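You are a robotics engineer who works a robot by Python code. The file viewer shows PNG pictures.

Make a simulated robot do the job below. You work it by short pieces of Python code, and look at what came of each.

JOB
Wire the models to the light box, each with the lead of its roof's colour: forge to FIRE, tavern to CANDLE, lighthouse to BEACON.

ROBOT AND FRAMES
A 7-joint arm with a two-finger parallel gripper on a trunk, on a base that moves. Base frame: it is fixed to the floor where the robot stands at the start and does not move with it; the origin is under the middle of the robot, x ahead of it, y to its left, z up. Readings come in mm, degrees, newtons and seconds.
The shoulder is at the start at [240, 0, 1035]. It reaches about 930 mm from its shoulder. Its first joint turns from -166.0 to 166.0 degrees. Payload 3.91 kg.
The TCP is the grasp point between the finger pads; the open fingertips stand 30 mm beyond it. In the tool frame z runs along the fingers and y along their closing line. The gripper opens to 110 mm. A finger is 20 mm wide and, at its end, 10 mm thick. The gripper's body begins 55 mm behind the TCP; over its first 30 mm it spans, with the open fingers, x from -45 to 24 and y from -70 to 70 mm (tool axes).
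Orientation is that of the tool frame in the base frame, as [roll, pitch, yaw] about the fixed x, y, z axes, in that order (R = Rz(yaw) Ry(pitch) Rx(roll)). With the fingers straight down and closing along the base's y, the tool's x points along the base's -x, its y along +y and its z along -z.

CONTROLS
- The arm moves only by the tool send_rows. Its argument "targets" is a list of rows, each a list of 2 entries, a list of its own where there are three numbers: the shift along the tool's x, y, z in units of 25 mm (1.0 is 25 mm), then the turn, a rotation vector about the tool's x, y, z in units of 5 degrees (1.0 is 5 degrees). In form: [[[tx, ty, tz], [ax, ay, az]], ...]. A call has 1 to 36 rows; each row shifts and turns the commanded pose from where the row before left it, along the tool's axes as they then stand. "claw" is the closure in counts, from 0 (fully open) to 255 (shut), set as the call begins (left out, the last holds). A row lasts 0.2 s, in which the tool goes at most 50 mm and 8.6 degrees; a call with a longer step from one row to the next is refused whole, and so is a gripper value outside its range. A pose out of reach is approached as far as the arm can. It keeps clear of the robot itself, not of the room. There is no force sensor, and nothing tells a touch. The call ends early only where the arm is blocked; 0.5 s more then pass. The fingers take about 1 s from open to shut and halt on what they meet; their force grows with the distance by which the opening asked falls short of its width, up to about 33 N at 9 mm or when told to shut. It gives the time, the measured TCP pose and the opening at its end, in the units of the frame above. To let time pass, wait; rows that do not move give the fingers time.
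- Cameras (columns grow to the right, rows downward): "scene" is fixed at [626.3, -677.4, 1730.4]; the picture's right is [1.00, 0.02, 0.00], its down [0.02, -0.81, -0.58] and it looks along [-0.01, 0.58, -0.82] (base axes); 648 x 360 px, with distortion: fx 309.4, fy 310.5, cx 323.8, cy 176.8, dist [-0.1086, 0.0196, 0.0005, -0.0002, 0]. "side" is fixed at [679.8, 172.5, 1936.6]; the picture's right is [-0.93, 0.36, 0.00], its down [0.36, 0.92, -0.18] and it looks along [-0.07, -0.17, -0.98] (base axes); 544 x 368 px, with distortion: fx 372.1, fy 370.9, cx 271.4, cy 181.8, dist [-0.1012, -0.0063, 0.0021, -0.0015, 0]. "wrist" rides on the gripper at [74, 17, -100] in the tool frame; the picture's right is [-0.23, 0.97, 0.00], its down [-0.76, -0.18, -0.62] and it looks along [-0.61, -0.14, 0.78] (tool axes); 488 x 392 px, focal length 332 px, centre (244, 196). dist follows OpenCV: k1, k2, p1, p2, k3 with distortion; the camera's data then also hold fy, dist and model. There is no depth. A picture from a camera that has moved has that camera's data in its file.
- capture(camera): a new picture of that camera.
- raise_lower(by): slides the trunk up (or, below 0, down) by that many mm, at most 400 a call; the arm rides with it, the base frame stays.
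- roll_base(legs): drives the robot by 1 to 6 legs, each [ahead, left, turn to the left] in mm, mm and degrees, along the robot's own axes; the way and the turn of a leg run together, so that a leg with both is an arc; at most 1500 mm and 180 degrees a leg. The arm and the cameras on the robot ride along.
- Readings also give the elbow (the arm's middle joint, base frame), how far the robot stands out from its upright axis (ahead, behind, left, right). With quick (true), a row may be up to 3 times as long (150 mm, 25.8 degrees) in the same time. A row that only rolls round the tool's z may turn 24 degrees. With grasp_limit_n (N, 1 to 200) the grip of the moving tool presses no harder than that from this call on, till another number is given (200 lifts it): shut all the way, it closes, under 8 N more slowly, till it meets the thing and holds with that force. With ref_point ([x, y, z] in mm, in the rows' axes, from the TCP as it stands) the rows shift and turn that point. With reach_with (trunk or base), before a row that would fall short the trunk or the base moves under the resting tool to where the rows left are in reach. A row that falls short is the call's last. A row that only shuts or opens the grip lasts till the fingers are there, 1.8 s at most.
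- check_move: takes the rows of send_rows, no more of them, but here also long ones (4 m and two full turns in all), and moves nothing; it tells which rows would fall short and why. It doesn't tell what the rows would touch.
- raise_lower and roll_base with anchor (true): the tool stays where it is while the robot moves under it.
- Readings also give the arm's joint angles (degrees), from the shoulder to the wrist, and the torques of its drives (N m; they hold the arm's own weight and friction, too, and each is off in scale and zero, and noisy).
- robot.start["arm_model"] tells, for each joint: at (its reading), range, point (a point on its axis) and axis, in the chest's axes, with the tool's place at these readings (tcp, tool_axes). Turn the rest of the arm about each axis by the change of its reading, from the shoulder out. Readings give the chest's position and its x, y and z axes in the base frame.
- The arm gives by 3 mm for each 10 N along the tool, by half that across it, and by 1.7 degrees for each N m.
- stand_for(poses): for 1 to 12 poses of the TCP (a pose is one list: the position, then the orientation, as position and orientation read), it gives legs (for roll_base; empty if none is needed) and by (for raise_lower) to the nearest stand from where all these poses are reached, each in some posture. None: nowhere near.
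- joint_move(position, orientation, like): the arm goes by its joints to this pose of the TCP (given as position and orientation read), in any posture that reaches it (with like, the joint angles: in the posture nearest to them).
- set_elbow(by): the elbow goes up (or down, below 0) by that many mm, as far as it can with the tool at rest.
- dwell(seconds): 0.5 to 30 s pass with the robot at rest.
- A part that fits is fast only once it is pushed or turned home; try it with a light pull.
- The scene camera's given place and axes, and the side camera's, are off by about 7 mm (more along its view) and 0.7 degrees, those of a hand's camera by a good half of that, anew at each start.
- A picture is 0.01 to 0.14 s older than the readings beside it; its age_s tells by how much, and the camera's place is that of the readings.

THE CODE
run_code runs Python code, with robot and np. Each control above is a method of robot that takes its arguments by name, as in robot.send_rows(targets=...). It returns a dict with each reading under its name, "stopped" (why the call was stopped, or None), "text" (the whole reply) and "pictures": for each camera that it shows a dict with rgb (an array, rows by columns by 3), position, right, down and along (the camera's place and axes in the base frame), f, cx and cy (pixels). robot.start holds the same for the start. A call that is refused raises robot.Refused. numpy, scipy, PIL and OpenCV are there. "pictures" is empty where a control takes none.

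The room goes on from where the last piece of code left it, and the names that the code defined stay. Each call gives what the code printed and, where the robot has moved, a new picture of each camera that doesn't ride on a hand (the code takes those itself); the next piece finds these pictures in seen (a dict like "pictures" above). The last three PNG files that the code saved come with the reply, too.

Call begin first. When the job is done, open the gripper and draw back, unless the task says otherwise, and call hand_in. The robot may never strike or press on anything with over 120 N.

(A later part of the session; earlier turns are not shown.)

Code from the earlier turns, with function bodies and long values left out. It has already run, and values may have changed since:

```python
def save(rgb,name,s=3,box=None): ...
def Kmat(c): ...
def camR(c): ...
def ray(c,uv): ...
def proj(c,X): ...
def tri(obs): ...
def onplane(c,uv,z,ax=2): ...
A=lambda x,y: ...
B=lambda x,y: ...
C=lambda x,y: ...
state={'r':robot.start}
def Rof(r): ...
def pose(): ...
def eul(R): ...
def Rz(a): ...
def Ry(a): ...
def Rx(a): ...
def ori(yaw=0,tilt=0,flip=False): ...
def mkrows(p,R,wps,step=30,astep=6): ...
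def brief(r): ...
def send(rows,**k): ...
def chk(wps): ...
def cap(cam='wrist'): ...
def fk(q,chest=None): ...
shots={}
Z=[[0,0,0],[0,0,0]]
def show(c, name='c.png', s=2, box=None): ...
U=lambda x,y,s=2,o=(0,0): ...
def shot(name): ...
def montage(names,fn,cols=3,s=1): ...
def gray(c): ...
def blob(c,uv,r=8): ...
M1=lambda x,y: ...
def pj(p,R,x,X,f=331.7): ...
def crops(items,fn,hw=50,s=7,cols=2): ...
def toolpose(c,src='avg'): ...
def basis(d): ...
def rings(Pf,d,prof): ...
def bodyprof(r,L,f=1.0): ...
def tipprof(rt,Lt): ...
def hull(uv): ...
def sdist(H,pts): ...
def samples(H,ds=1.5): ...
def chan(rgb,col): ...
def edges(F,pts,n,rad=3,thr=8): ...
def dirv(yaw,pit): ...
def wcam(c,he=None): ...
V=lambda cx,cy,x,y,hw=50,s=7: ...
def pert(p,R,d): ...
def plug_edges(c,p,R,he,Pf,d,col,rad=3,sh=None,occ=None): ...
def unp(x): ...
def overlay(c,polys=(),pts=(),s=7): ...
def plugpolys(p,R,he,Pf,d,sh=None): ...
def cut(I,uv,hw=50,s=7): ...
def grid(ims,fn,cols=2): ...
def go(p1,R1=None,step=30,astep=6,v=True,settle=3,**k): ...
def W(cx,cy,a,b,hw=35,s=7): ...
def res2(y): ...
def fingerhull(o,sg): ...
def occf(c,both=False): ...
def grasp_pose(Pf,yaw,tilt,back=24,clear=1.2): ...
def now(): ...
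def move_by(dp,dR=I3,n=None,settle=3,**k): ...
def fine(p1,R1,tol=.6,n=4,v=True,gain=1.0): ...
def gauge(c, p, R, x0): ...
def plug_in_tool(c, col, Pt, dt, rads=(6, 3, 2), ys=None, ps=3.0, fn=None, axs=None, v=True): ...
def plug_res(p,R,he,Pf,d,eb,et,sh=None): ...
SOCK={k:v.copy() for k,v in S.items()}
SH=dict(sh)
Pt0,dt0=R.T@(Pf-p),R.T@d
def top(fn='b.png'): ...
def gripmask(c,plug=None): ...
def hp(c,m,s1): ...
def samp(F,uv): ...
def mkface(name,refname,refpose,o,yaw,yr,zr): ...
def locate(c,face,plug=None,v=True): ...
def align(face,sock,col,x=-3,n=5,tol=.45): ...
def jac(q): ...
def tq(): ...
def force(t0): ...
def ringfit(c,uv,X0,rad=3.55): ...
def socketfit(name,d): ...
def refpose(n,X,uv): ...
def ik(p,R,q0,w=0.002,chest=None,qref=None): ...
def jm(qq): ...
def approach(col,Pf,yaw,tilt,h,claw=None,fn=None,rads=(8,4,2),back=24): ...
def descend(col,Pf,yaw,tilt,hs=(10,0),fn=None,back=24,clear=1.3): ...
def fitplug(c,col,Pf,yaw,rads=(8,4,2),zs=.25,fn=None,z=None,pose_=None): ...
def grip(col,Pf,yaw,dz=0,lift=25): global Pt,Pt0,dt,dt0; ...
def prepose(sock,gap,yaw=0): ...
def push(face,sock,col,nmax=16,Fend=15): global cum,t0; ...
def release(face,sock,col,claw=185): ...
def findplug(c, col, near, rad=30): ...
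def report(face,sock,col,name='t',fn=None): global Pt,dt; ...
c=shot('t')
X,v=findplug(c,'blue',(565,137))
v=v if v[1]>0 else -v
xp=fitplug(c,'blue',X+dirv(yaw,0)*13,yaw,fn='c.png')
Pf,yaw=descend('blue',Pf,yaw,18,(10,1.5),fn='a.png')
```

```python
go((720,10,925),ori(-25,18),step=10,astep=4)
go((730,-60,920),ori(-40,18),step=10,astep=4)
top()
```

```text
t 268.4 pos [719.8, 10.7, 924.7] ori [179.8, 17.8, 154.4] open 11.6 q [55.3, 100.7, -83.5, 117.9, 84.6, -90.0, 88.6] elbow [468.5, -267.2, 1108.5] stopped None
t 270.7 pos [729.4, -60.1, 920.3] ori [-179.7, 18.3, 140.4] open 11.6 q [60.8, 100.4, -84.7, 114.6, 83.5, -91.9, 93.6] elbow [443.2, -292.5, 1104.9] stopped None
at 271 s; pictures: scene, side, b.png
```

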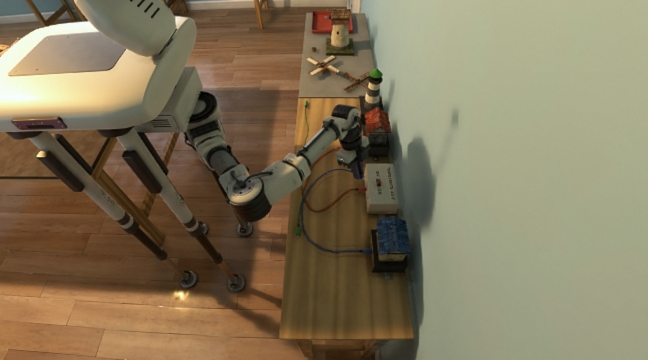

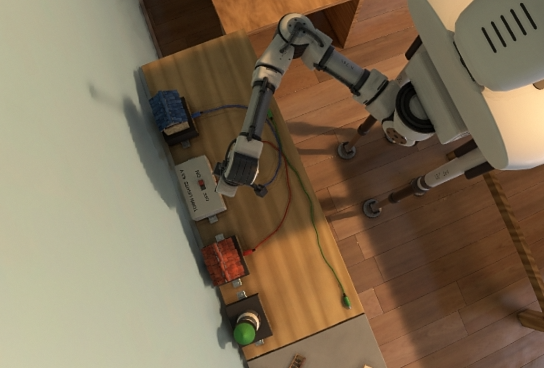

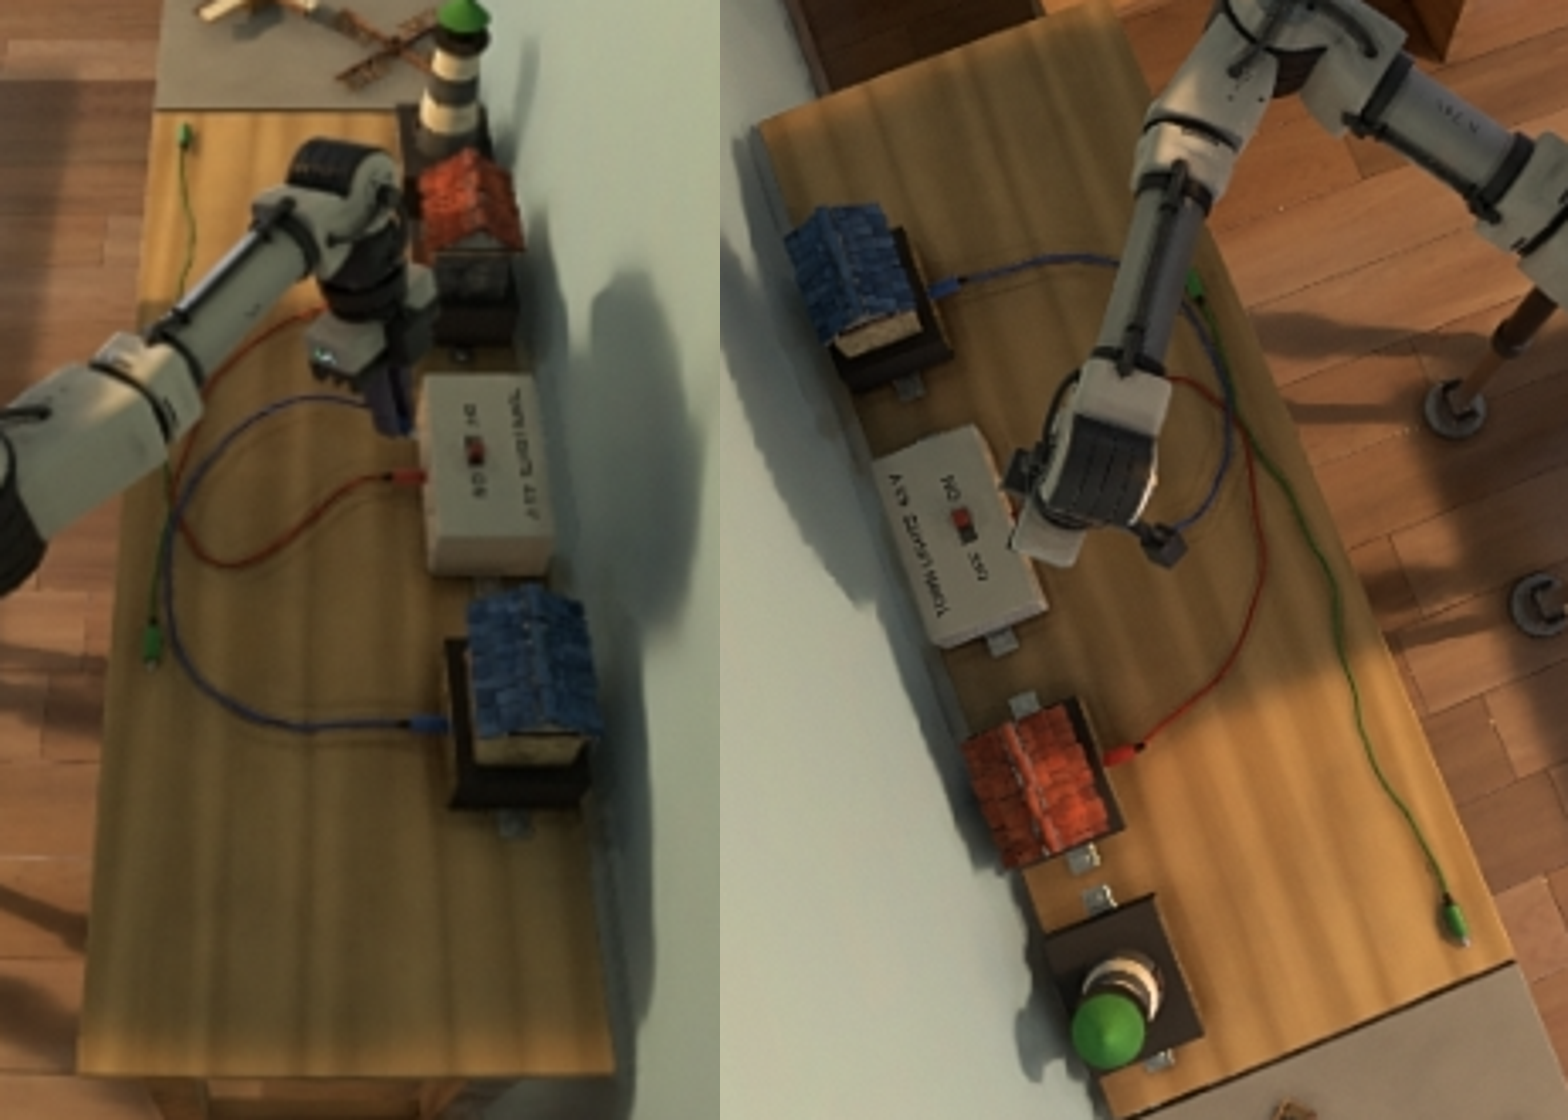

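```python
go((728,-110,895),ori(-40,18),step=8,astep=4)
go((724,-125,865),ori(-35,18),step=8,astep=4)
top('c.png')
go(*prepose(SOCK['C'],11),step=6,astep=4)
tip,D=report('box',SOCK['C'],'blue'); show(shots['t'],'a.png'); top()
```

```text
t 272.8 pos [730.0, -111.7, 893.1] ori [179.9, 17.9, 140.2] open 11.6 q [66.9, 97.8, -87.2, 114.4, 80.4, -88.5, 87.7] elbow [410.4, -314.0, 1087.4] stopped None
t 274.3 pos [722.5, -124.2, 865.0] ori [179.9, 17.9, 144.5] open 11.6 q [69.7, 96.2, -89.9, 116.1, 77.9, -84.8, 82.9] elbow [397.8, -325.7, 1075.7] stopped None
t 276.8 pos [725.4, -127.9, 855.3] ori [179.8, 17.7, -179.9] open 11.6 q [75.0, 93.0, -89.9, 115.8, 81.2, -75.4, 42.1] elbow [365.0, -334.3, 1056.5] stopped None
tip [-9.95 -0.59  1.79] yaw -0.0 pit 0.4 | Pt [-14.97  -0.04  32.91] 17.3 | vis-read [-0.1  -0.12 -0.03] | open 11.6
at 277 s; pictures: scene, side, c.png, a.png, b.png
```

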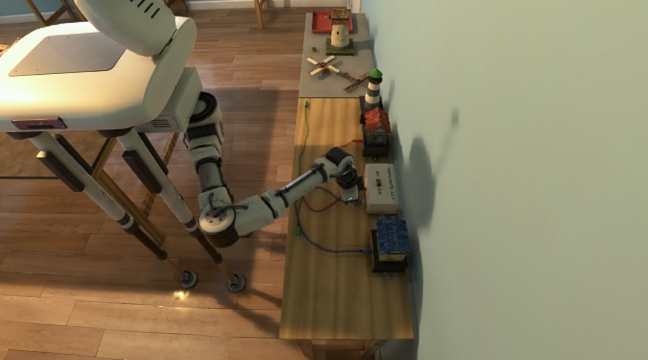

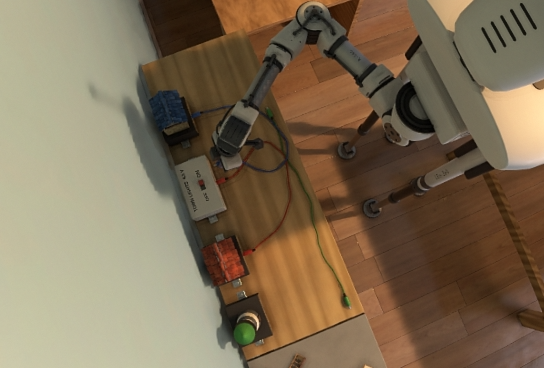

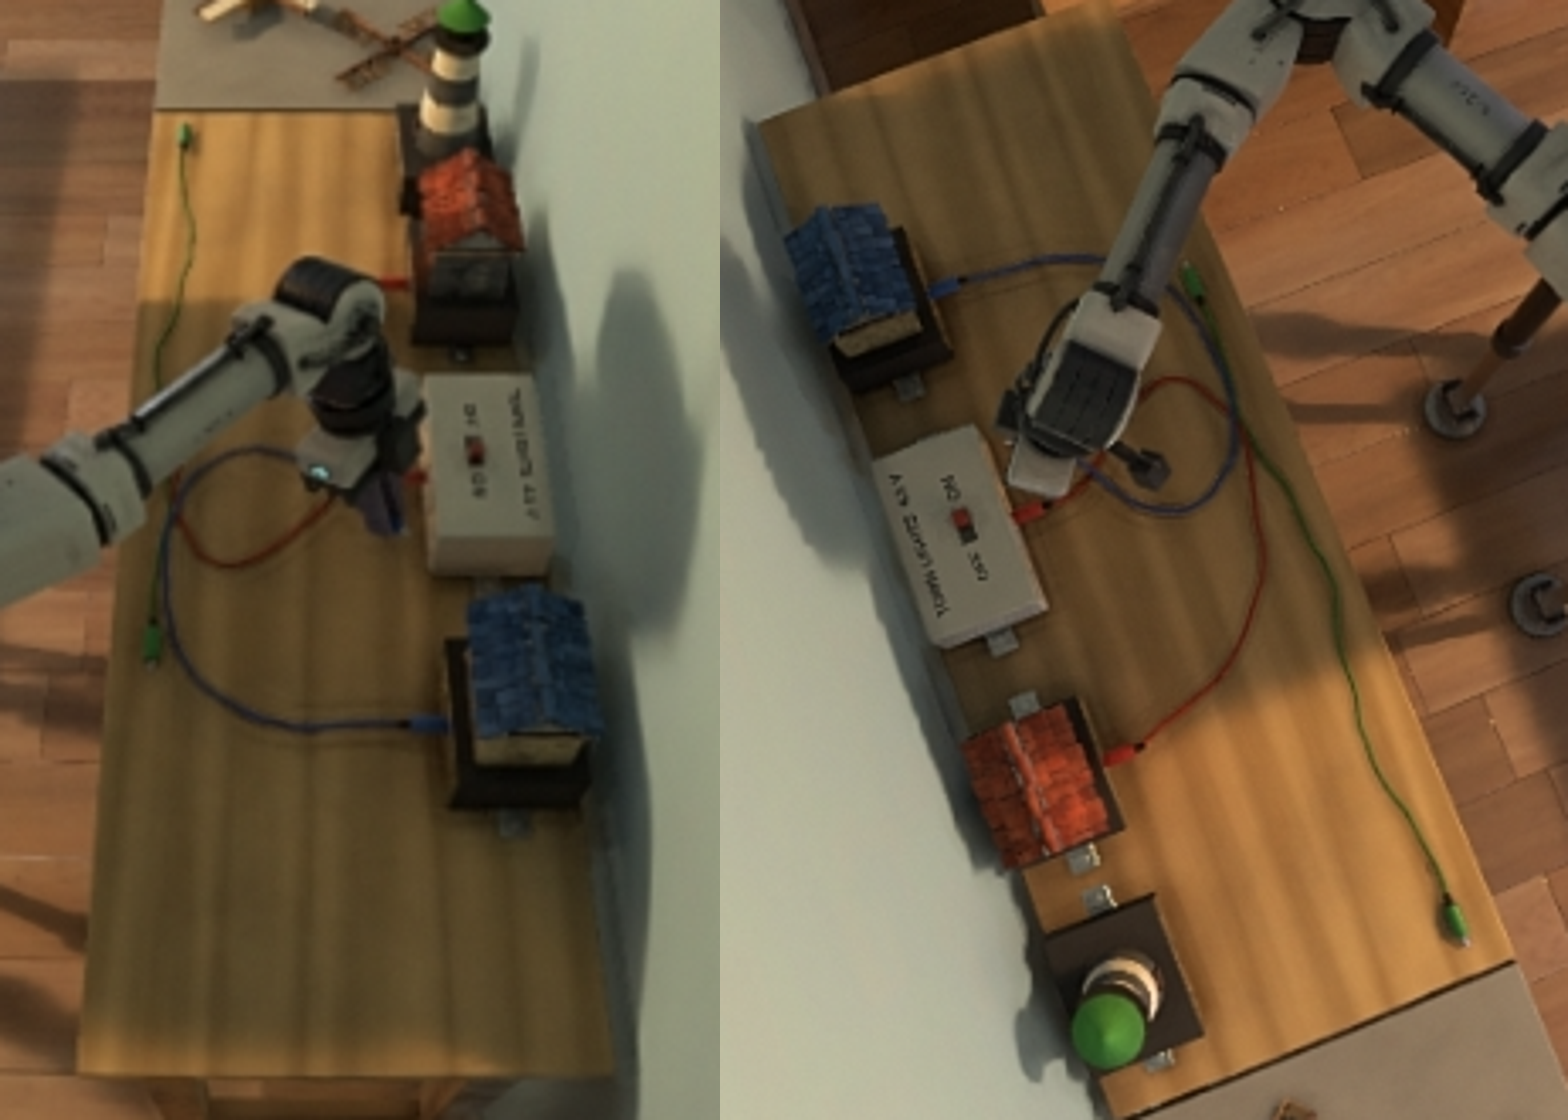

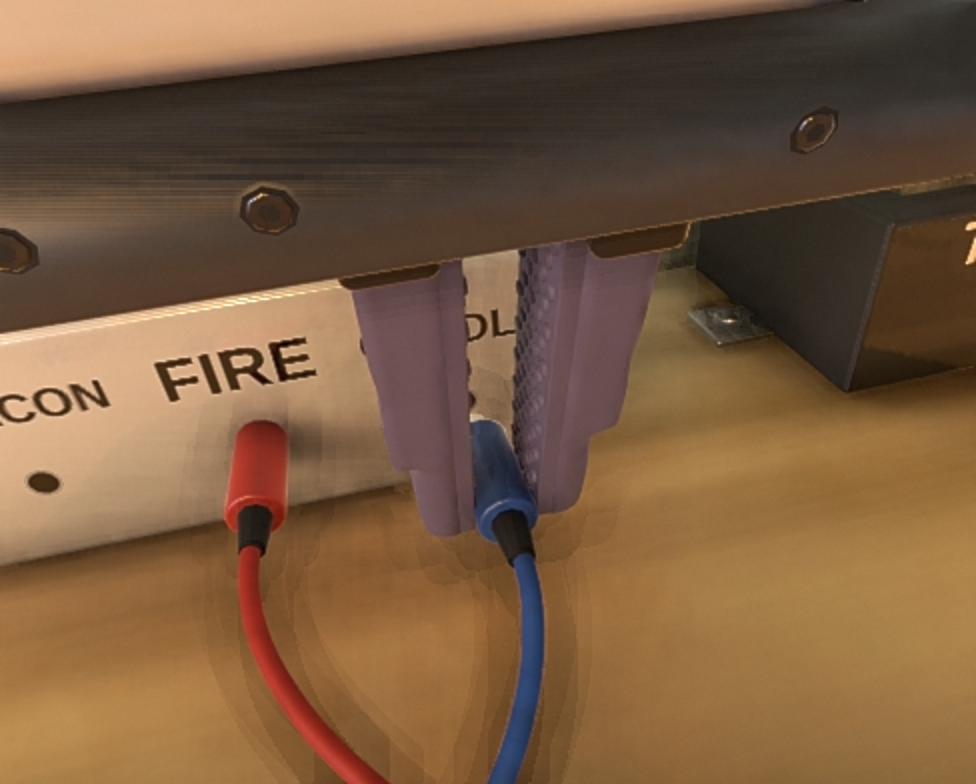

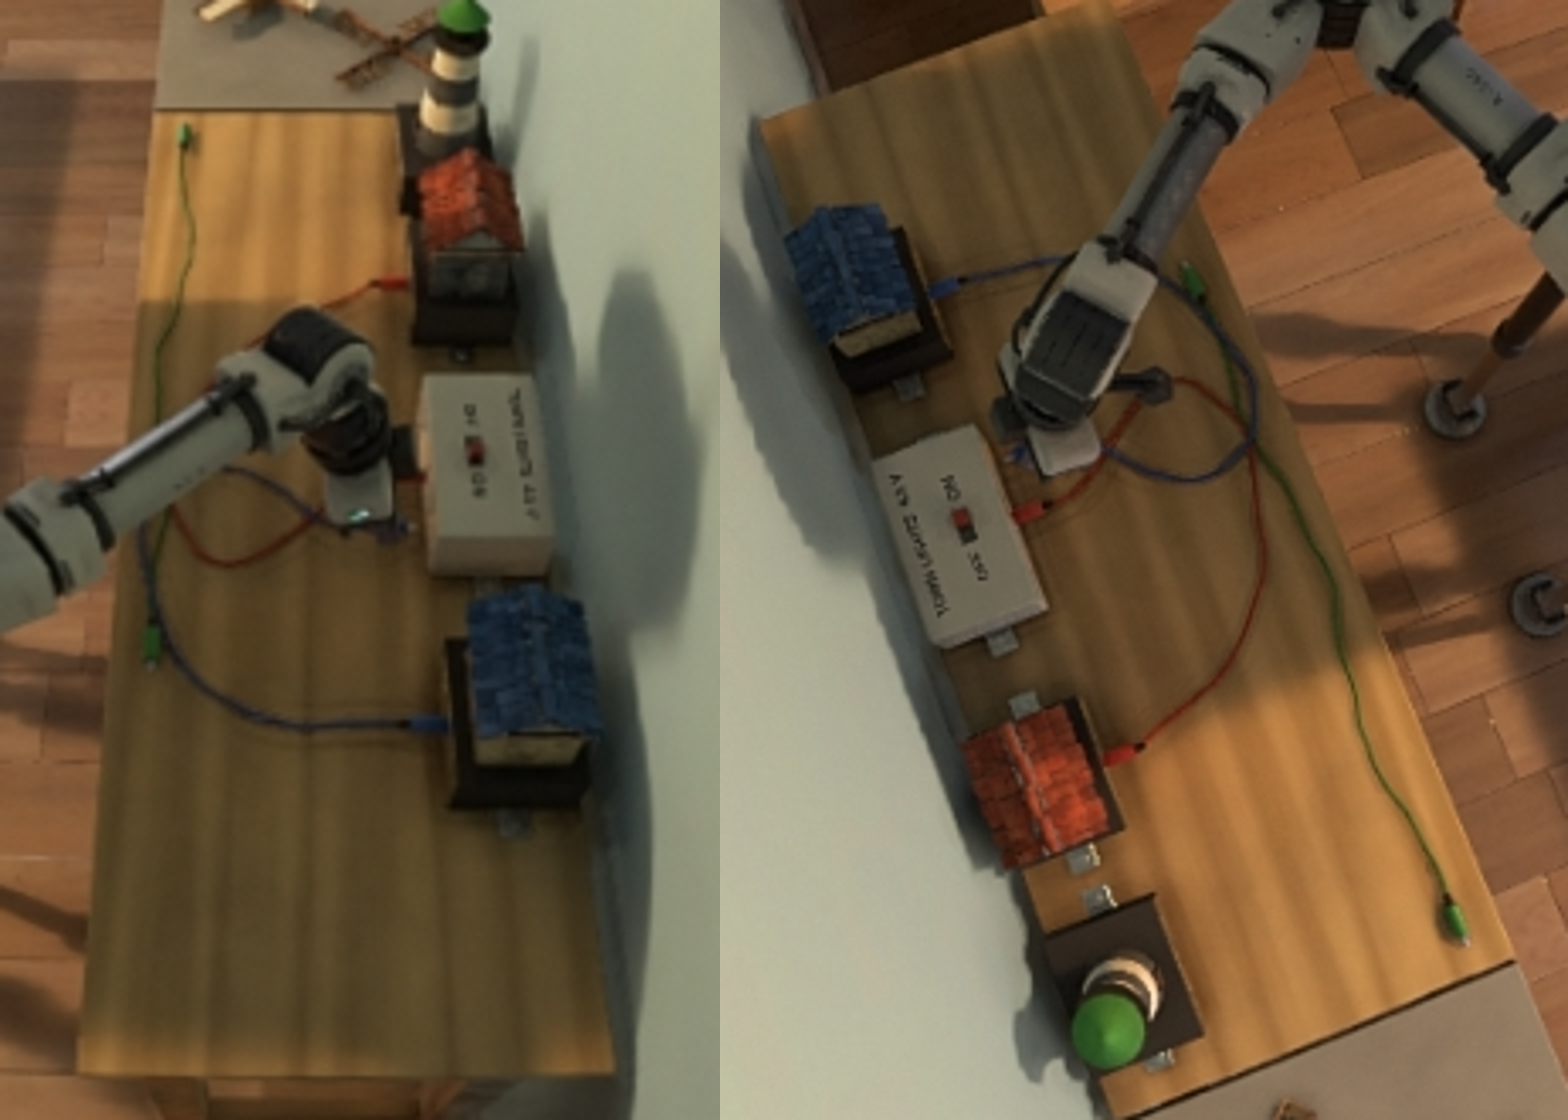

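```python
tip,D=align('box',SOCK['C'],'blue',n=4,tol=.55)
tip,F=push('box',SOCK['C'],'blue')
show(shots['t'],'a.png')
```

```text
tip [-9.96 -0.58  1.8 ] yaw -0.0 pit 0.4 | Pt [-14.99  -0.03  32.92] 17.3 | vis-read [-0.12 -0.1  -0.  ] | open 11.6
tip [-3.44  0.38  0.42] yaw -0.2 pit 0.4 | Pt [-14.98  -0.07  32.84] 17.2 | vis-read [ 0.29  0.01 -0.01] | open 11.6
cmd 2 F [ 0.15 -0.04 -0.47] tip [-1.25  0.47 -0.67] yaw -0.1 pit 0.5 | Pt [-15.    -0.07  32.83] 17.1 | vis-read [-0.11 -0.09  0.01] | open 11.6
cmd 4 F [ 1.58  0.11 -1.98] tip [ 0.44 -0.01  0.03] yaw -0.4 pit 0.7 | Pt [-15.01  -0.13  32.63] 17.0 | vis-read [ 0.67 -1.79  1.31] | open 11.6
cmd 6 F [ 2.4   1.55 -1.73] tip [ 1.74 -0.07 -0.01] yaw -0.5 pit 0.7 | Pt [-15.02  -0.15  32.63] 16.9 | vis-read [ 0.09 -0.03  0.25] | open 11.6
cmd 8 F [ 3.77  1.34 -2.78] tip [ 2.69 -0.13  0.07] yaw -0.5 pit 0.7 | Pt [-15.01  -0.16  32.64] 16.9 | vis-read [0.58 0.29 0.4 ] | open 11.6
cmd 10 F [ 5.9   3.16 -1.06] tip [ 4.4  -0.01 -0.29] yaw -0.5 pit 0.4 | Pt [-14.99  -0.2   32.72] 17.0 | vis-read [ 0.14 -0.31  0.04] | open 11.6
cmd 12 F [ 9.08  1.49 -0.9 ] tip [ 4.99 -0.19 -0.06] yaw -0.6 pit -0.0 | Pt [-14.99  -0.21  32.78] 17.1 | vis-read [0.8  0.14 0.05] | open 11.6
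cmd 14 F [ 8.36  0.74 -0.77] tip [ 7.78 -0.07 -0.34] yaw -0.4 pit -0.1 | Pt [-14.97  -0.21  32.8 ] 17.1 | vis-read [ 0.06 -0.34 -0.3 ] | open 11.6
cmd 15.5 F [ 8.36  0.65 -0.58] tip [ 9.3  -0.18 -0.15] yaw -0.5 pit 0.0 | Pt [-14.97  -0.21  32.78] 17.1 | vis-read [-0.15 -0.15  0.53] | open 11.6
cmd 17.0 F [ 8.76  0.97 -0.48] tip [ 9.72 -0.2  -0.1 ] yaw -0.5 pit 0.0 | Pt [-14.98  -0.21  32.78] 17.1 | vis-read [ 0.79 -0.1   0.2 ] | open 11.6
cmd 18.5 F [12.57  1.5  -0.92] tip [ 9.85 -0.21 -0.13] yaw -0.5 pit -0.1 | Pt [-14.97  -0.22  32.78] 17.1 | vis-read [ 0.58  0.35 -0.08] | open 11.6
cmd 20.0 F [18.58  2.38 -0.85] tip [ 9.97 -0.13 -0.32] yaw -0.4 pit -0.5 | Pt [-14.96  -0.22  32.81] 17.1 | vis-read [ 0.52 -0.47 -0.25] | open 11.6
at 288 s; pictures: scene, side, a.png
```

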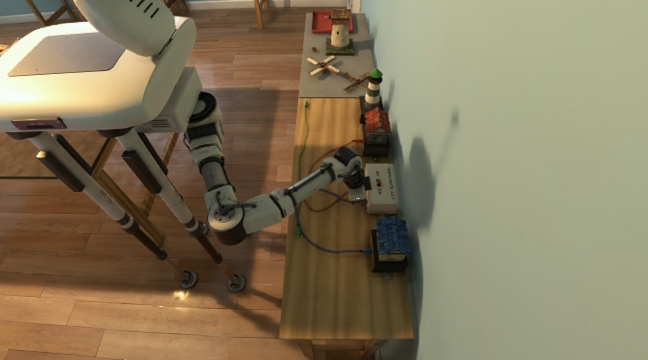

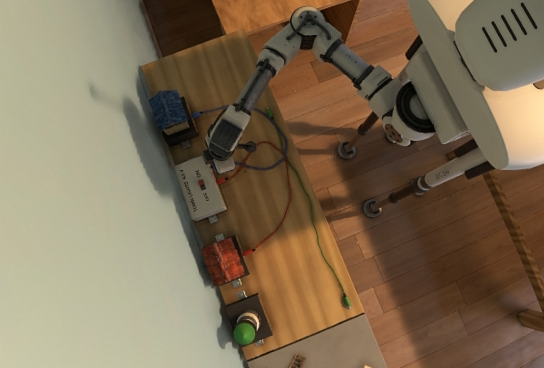

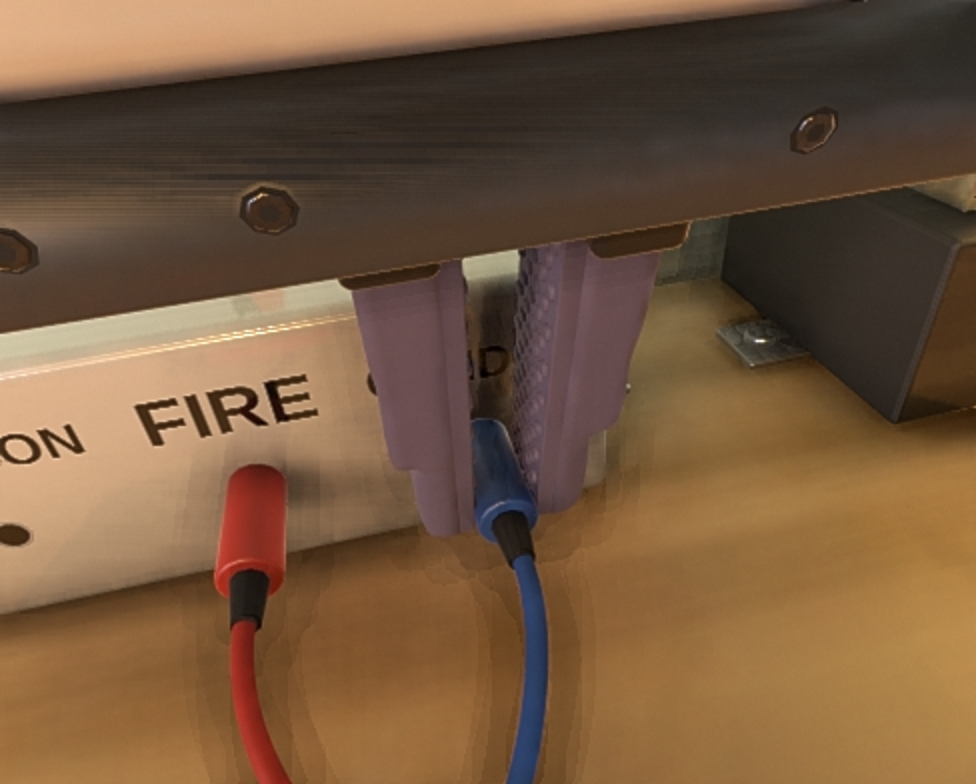

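```python
c=release('box',SOCK['C'],'blue')
go((660,-200,920),ori(-25,28)); show(shot('t'),'a.png')
chk([((600,-200,920),ori(-60,10)),((535,-170,900),ori(-90,5)),((530,-215,835),ori(-90,18))])
```

```text
dx -3.0 F [9.03 1.11 0.09] tip [ 9.83 -0.2  -0.14] yaw -0.5 pit -0.2 | Pt [-14.96  -0.21  32.78] 17.1 | vis-read [0.81 0.28 0.6 ] | open 11.6
dx -3.0 F [ 3.43  0.01 -0.24] tip [ 9.66 -0.3   0.  ] yaw -0.5 pit 0.3 | Pt [-14.96  -0.21  32.79] 17.1 | vis-read [0.74 0.36 0.82] | open 11.6
dx -1.7 F [-2.87 -0.09  0.35] tip [ 9.45 -0.3   0.1 ] yaw -0.5 pit 0.6 | Pt [-14.95  -0.21  32.8 ] 17.1 | vis-read [ 0.81  0.52 -0.18] | open 11.6
reseat F [ 3.11 -0.11 -0.19] tip [ 9.66 -0.27  0.01] yaw -0.6 pit 0.4 | Pt [-14.97  -0.22  32.77] 17.1 | vis-read [0.53 0.16 0.19] | open 11.6
F [4.01 0.55 2.53]
t 294.5 pos [744.6, -128.0, 854.5] ori [179.8, 17.5, -179.9] open 30.5 q [72.2, 92.5, -90.3, 112.0, 80.9, -75.3, 41.1] elbow [383.3, -333.0, 1056.5] stopped None
t 299.2 pos [660.8, -199.0, 918.0] ori [179.5, 28.2, 155.1] open 30.5 q [90.7, 96.5, -83.3, 129.1, 73.8, -78.6, 66.0] elbow [270.5, -356.5, 1087.9] stopped None
every row is in reach
at 299 s; pictures: scene, side, a.png
```

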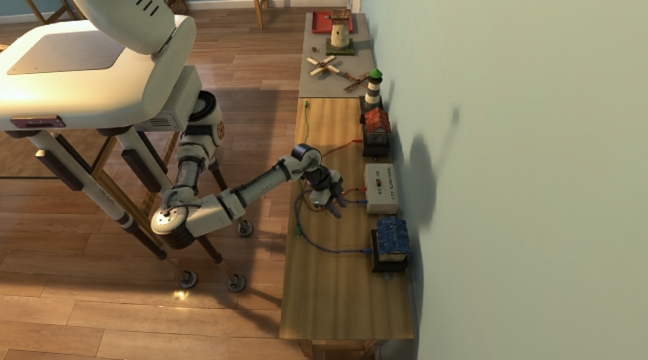

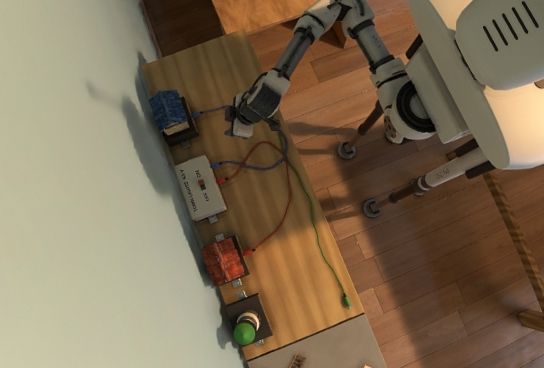

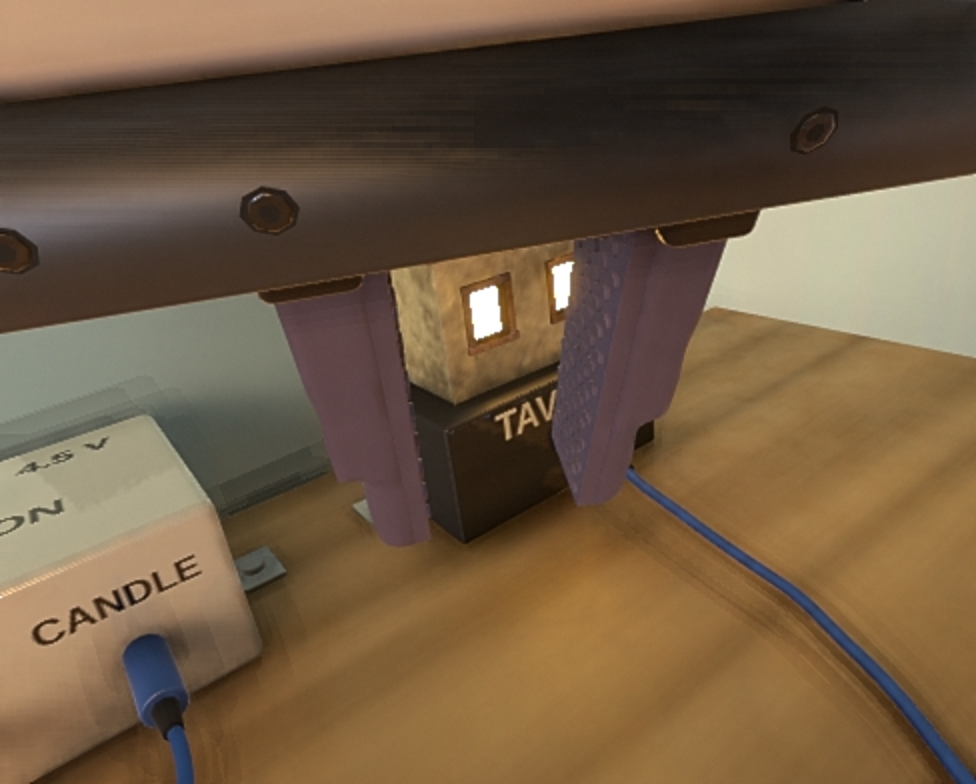

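```python
go((600,-200,920),ori(-60,10),claw=0)
go((540,-140,915),ori(-90,0)); show(shot('x1'),'a.png')
go((530,-215,880),ori(-90,18)); show(shot('x2'),'b.png')
```

```text
t 301.3 pos [601.0, -199.6, 923.3] ori [-179.4, 10.2, 119.9] open 110.1 q [90.0, 99.8, -80.1, 125.4, 93.7, -94.1, 96.1] elbow [271.8, -352.3, 1100.0] stopped None
t 303.2 pos [538.7, -138.9, 914.7] ori [179.8, -0.1, 89.9] open 110.1 q [94.0, 98.4, -77.7, 135.0, 104.8, -92.4, 132.3] elbow [249.0, -356.6, 1095.5] stopped None
t 304.7 pos [530.7, -216.3, 879.2] ori [-179.9, 17.8, 89.9] open 110.1 q [97.1, 102.6, -88.3, 136.8, 86.3, -93.5, 129.9] elbow [231.7, -351.4, 1116.9] stopped None
at 305 s; pictures: scene, side, a.png, b.png
```

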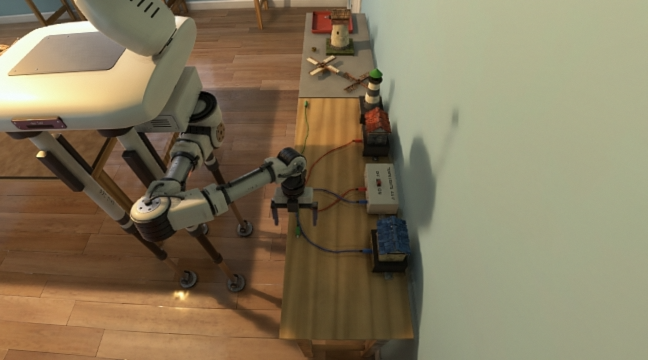

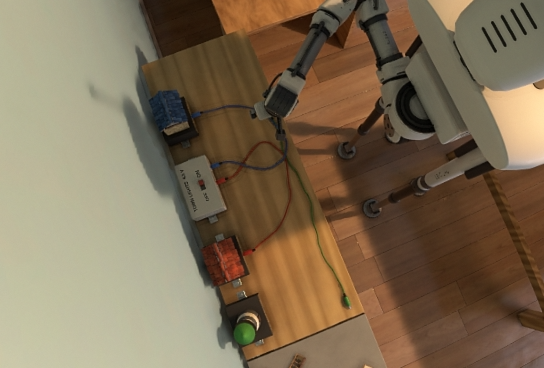

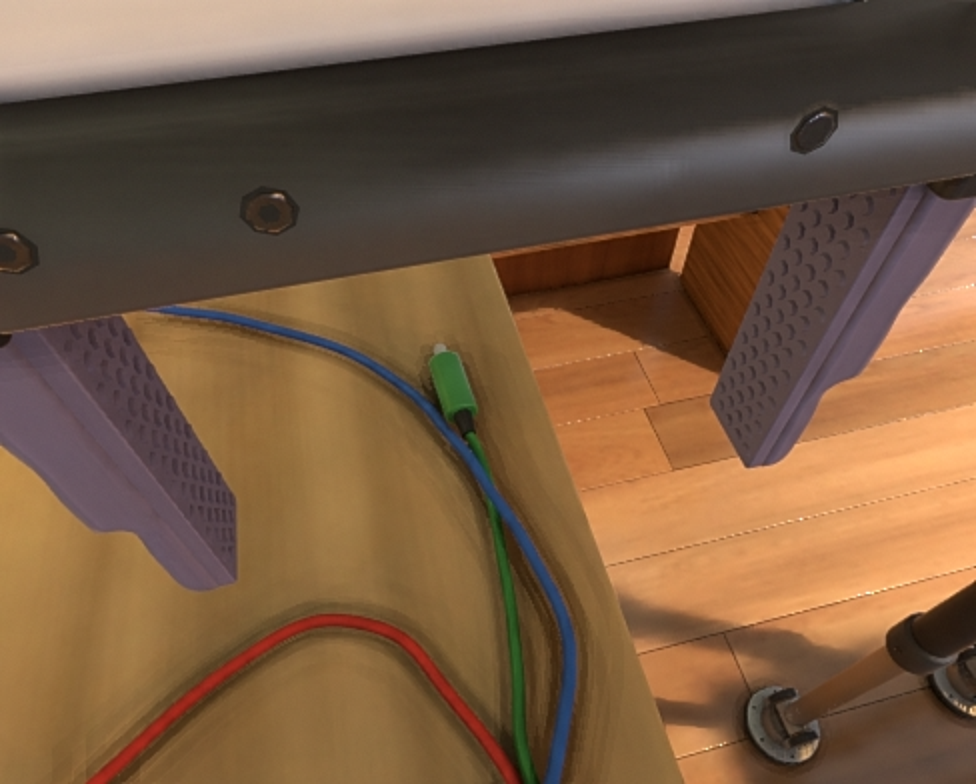

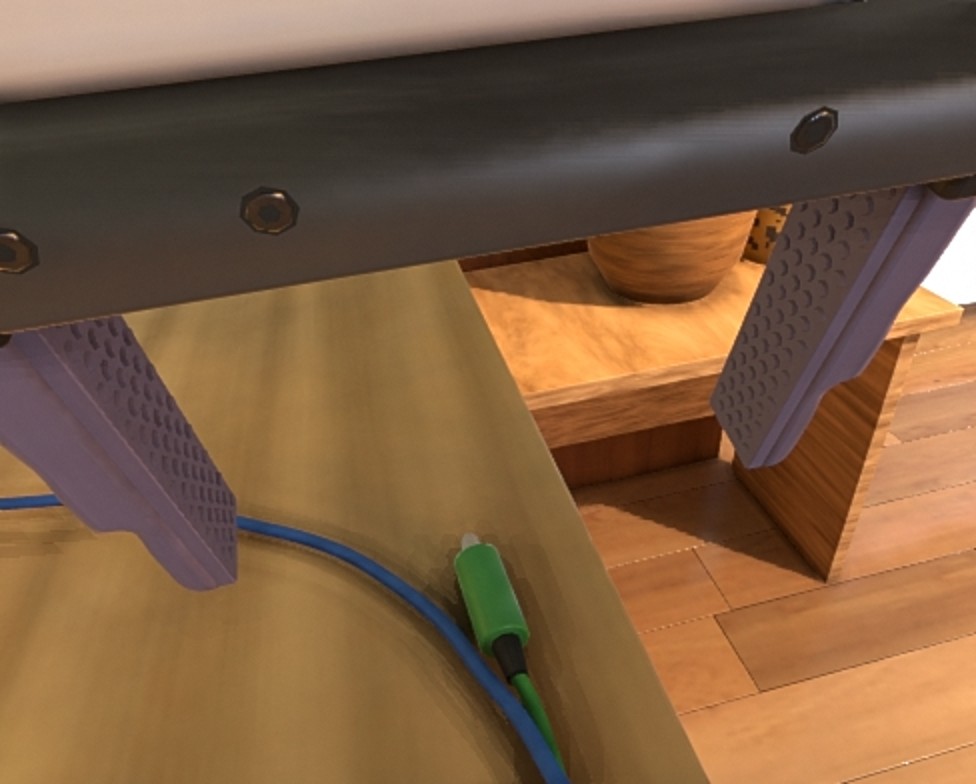

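```python
c=shots['x2']
X,v=findplug(c,'green',(530,-236)); v=v if v[1]<0 else -v; yaw=np.degrees(np.arctan2(v[1],v[0])); print(X,yaw)
xp=fitplug(c,'green',X+dirv(yaw,0)*13,yaw,fn='c.png'); Pf,yaw=xp[:3],xp[3]
for xy in [(260,526),(330,545),(400,587),(450,632),(490,680),(530,735),(558,780)]:
    print('blue',onplane(wcam(c),U(*xy),805))
c=shots['x1']
for xy in [(490,492),(540,570),(568,650),(563,720),(552,780)]: print('blue',onplane(wcam(c),U(*xy),806))
for xy in [(500,540),(517,650),(522,750)]: print('green',onplane(wcam(c),U(*xy),802.5))
for xy in [(500,280),(590,520),(680,780)]: print('edge',onplane(wcam(c),U(*xy),800))
```

```text
[ 534.08 -233.63  806.3 ] -88.67569981930157
plug [ 534.74 -246.06  806.26  -86.68    0.31    0.67] n 87 13 rms 0.17
blue [ 596.41 -278.79  805.  ]
blue [ 575.2 -264.3  805. ]
blue [ 556.66 -242.84  805.  ]
blue [ 545.85 -224.91  805.  ]
blue [ 538.96 -209.27  805.  ]
blue [ 533.39 -194.16  805.  ]
blue [ 530.35 -183.59  805.  ]
blue [ 530.07 -181.37  806.  ]
blue [ 521.04 -149.28  806.  ]
blue [ 519.98 -122.78  806.  ]
blue [ 527.36 -104.54  806.  ]
blue [534.79 -90.99 806.  ]
green [ 530.71 -164.29  802.5 ]
green [ 534.66 -127.43  802.5 ]
green [ 540.5  -100.47  802.5 ]
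edge [ 497.84 -293.53  800.  ]
edge [ 497.55 -165.29  800.  ]
edge [499.39 -83.26 800.  ]
at 305 s; pictures: c.png
```

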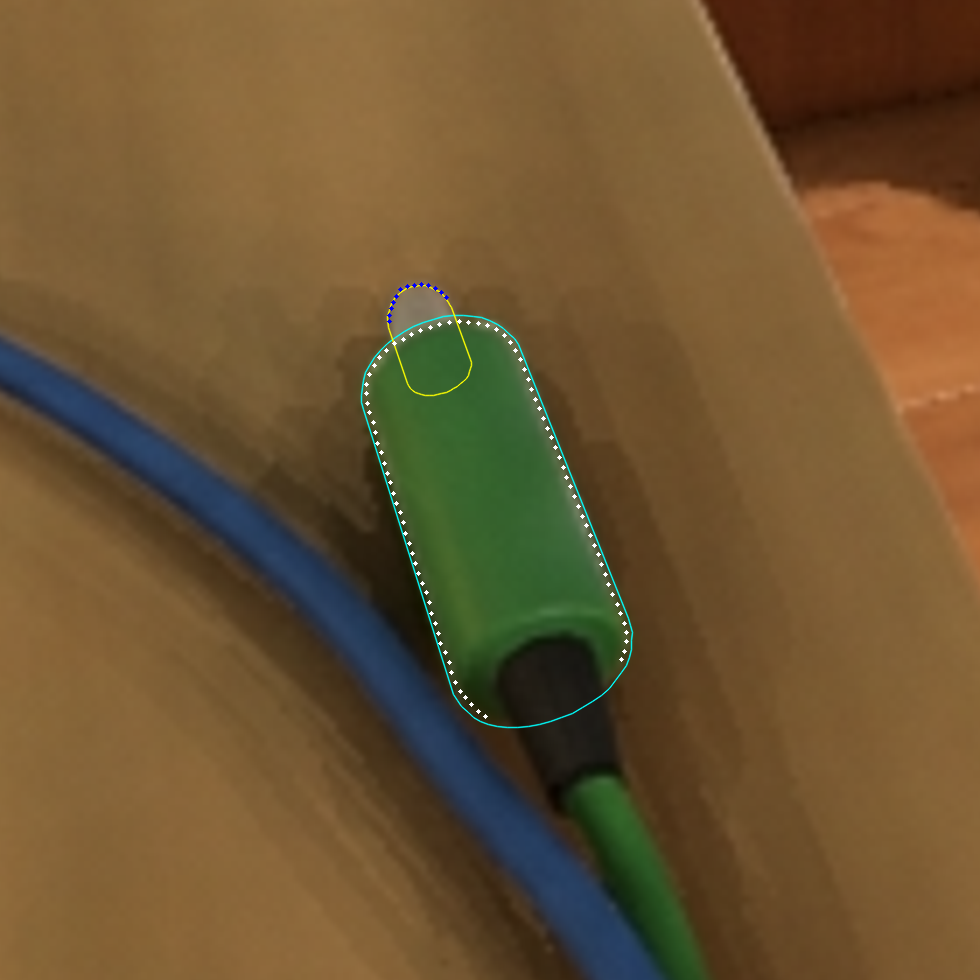

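```python
SH['b']=.7
gp,gR=grasp_pose(Pf,yaw,18,back=-17,clear=1.3)
go(gp+[0,0,25],gR,claw=197,settle=6); t0=tq()
xp=fitplug(shot('t'),'green',Pf,yaw); Pf,yaw=xp[:3],xp[3]
p,R=toolpose(shots['t']); gp,gR=grasp_pose(Pf,yaw,18,back=-17,clear=1.3)
move_by(gp+[0,0,1]-p,gR@R.T,step=6); c=shot('t'); p,R=toolpose(c); print(p-gp,force(t0)); show(c,'a.png')
xp=fitplug(c,'green',Pf,yaw); Pf,yaw=xp[:3],xp[3]
gp,gR=grasp_pose(Pf,yaw,18,back=24,clear=1.3); print(Rz(-yaw)@(p-gp))
```

```text
t 306.4 pos [534.6, -263.6, 858.2] ori [-179.7, 18.1, 93.8] open 25.1 q [100.7, 100.2, -92.0, 132.6, 80.4, -90.5, 118.6] elbow [209.7, -355.8, 1100.4] stopped None
plug [ 534.8  -246.21  806.42  -87.14    0.79    0.6 ] n 130 25 rms 0.39
[-0.17  1.38 -0.07] [-0.18  0.6   0.99]
plug [ 534.58 -245.66  806.08  -86.9     0.31    0.85] n 142 22 rms 0.18
[40.17  0.02 -0.07]
at 308 s; pictures: scene, side, a.png
```

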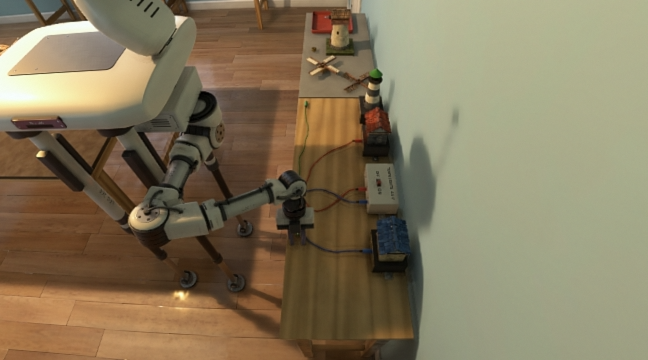

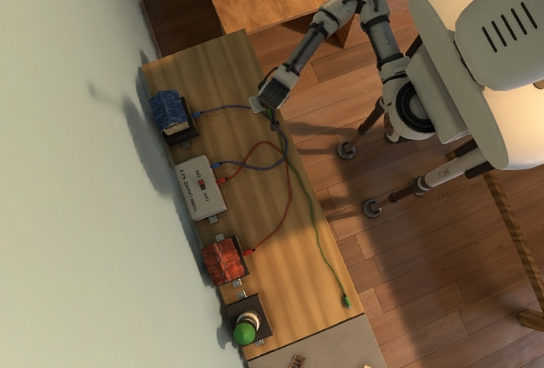

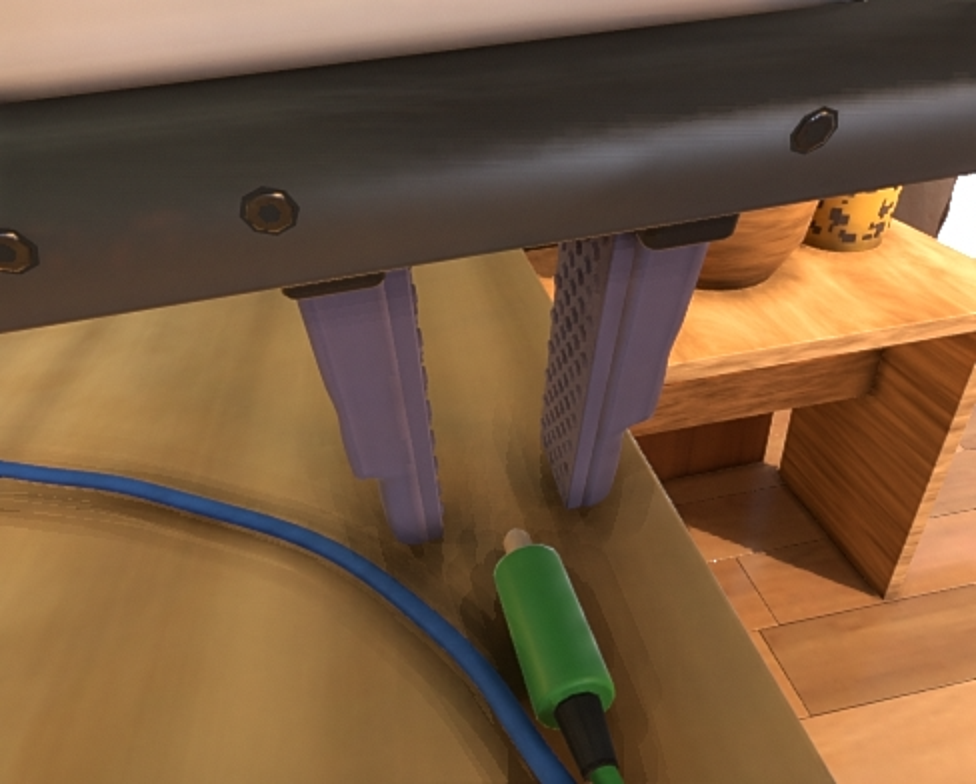

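```python
t0=tq()
move_by(gp-p+[0,0,.4],step=3); c=shot('t'); print(force(t0)); show(c,'a.png')
xp=fitplug(c,'green',Pf,yaw,fn='c.png'); Pf,yaw=xp[:3],xp[3]
p,R=toolpose(c); gp,gR=grasp_pose(Pf,yaw,18,back=24,clear=1.3); print(Rz(-yaw)@(p-gp))
```

```text
[-0.02 -0.78 -2.32]
plug [ 534.19 -245.59  806.3   -85.14    0.48    0.85] n 94 8 rms 0.12
[1.45 1.23 0.64]
at 312 s; pictures: scene, side, a.png, c.png
```

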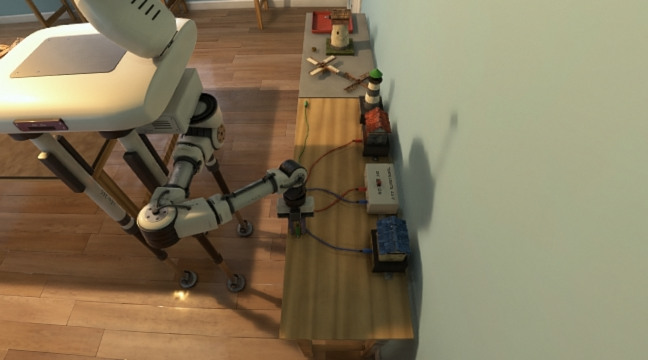

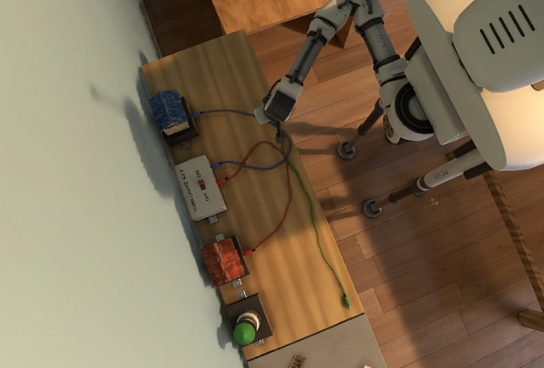

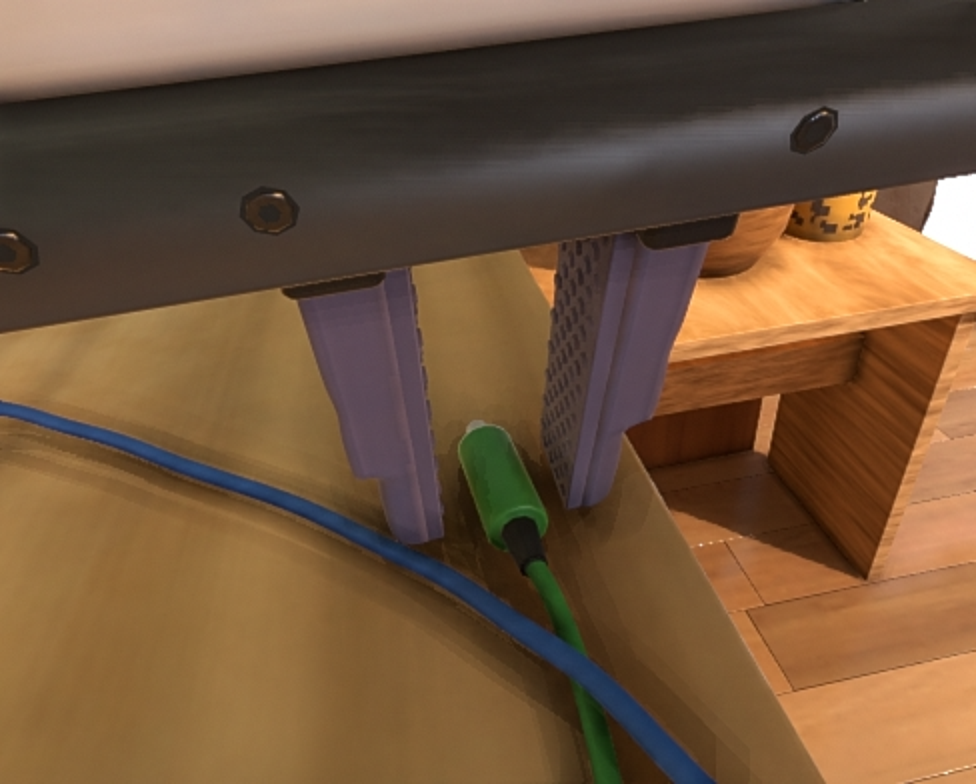

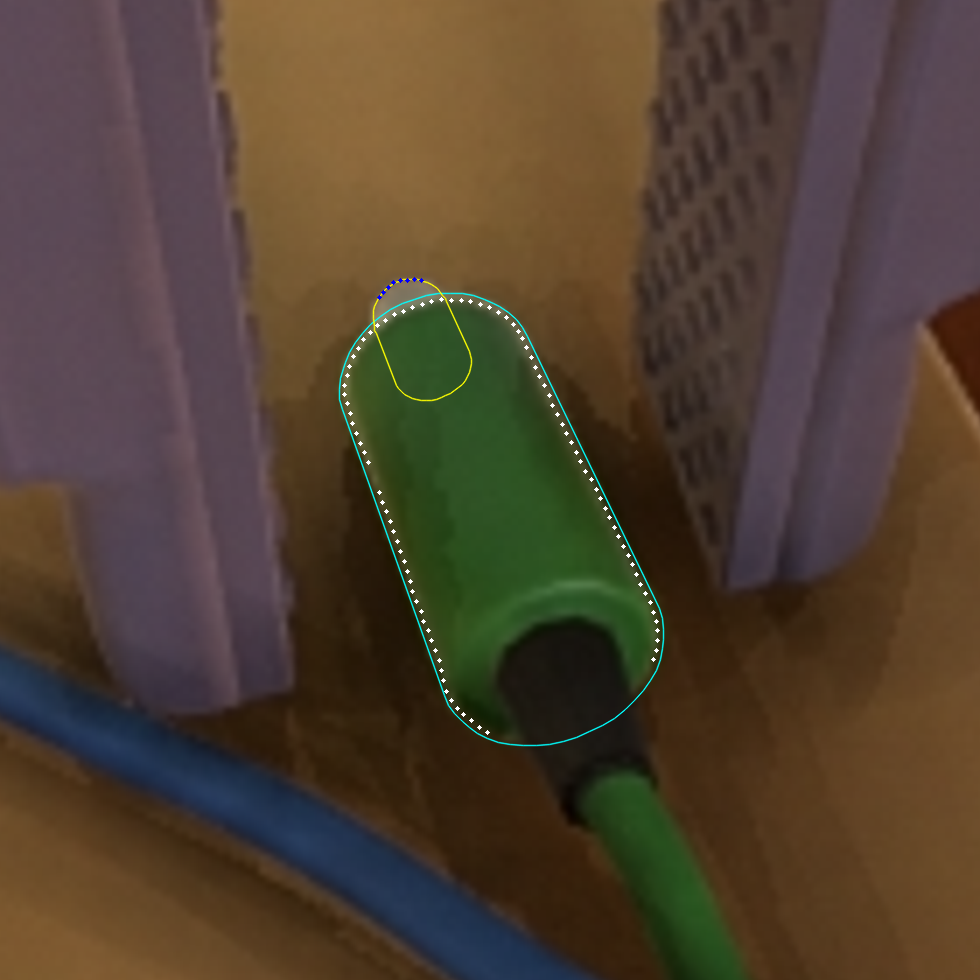

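```python
move_by((gp-p)*np.array([1,1,.8]),gR@R.T)
grip('green',Pf,yaw,0,lift=8)
Pt,dt=Pt0.copy(),dt0.copy()
show(shots['t'],'c.png'); top()
```

```text
plug [ 534.92 -244.43  806.27  -85.19    0.33    0.93] n 95 7 rms 0.1
pre [-13.21  -0.1   31.61] [-0.95  0.    0.3 ] corner z 800.6721230193762
t 314.7 pos [532.6, -222.4, 832.9] ori [179.9, 17.9, 94.7] open 11.7 q [97.1, 99.5, -94.6, 137.2, 78.5, -90.2, 125.9] elbow [234.2, -354.7, 1088.5] stopped None
F [-0.04  0.11  0.15]
plug in tool [-13.35   0.11  31.97   0.14  18.44] n 36 0 rms 0.13
t 315.8 pos [533.0, -221.7, 840.0] ori [179.9, 17.9, 94.7] open 11.7 q [97.3, 99.9, -93.4, 137.2, 79.6, -90.6, 125.6] elbow [229.9, -357.4, 1093.5] stopped None
plug in tool [-13.57   0.11  32.26   0.22  18.49] n 38 0 rms 0.18
at 316 s; pictures: scene, side, a.png, c.png, b.png
```

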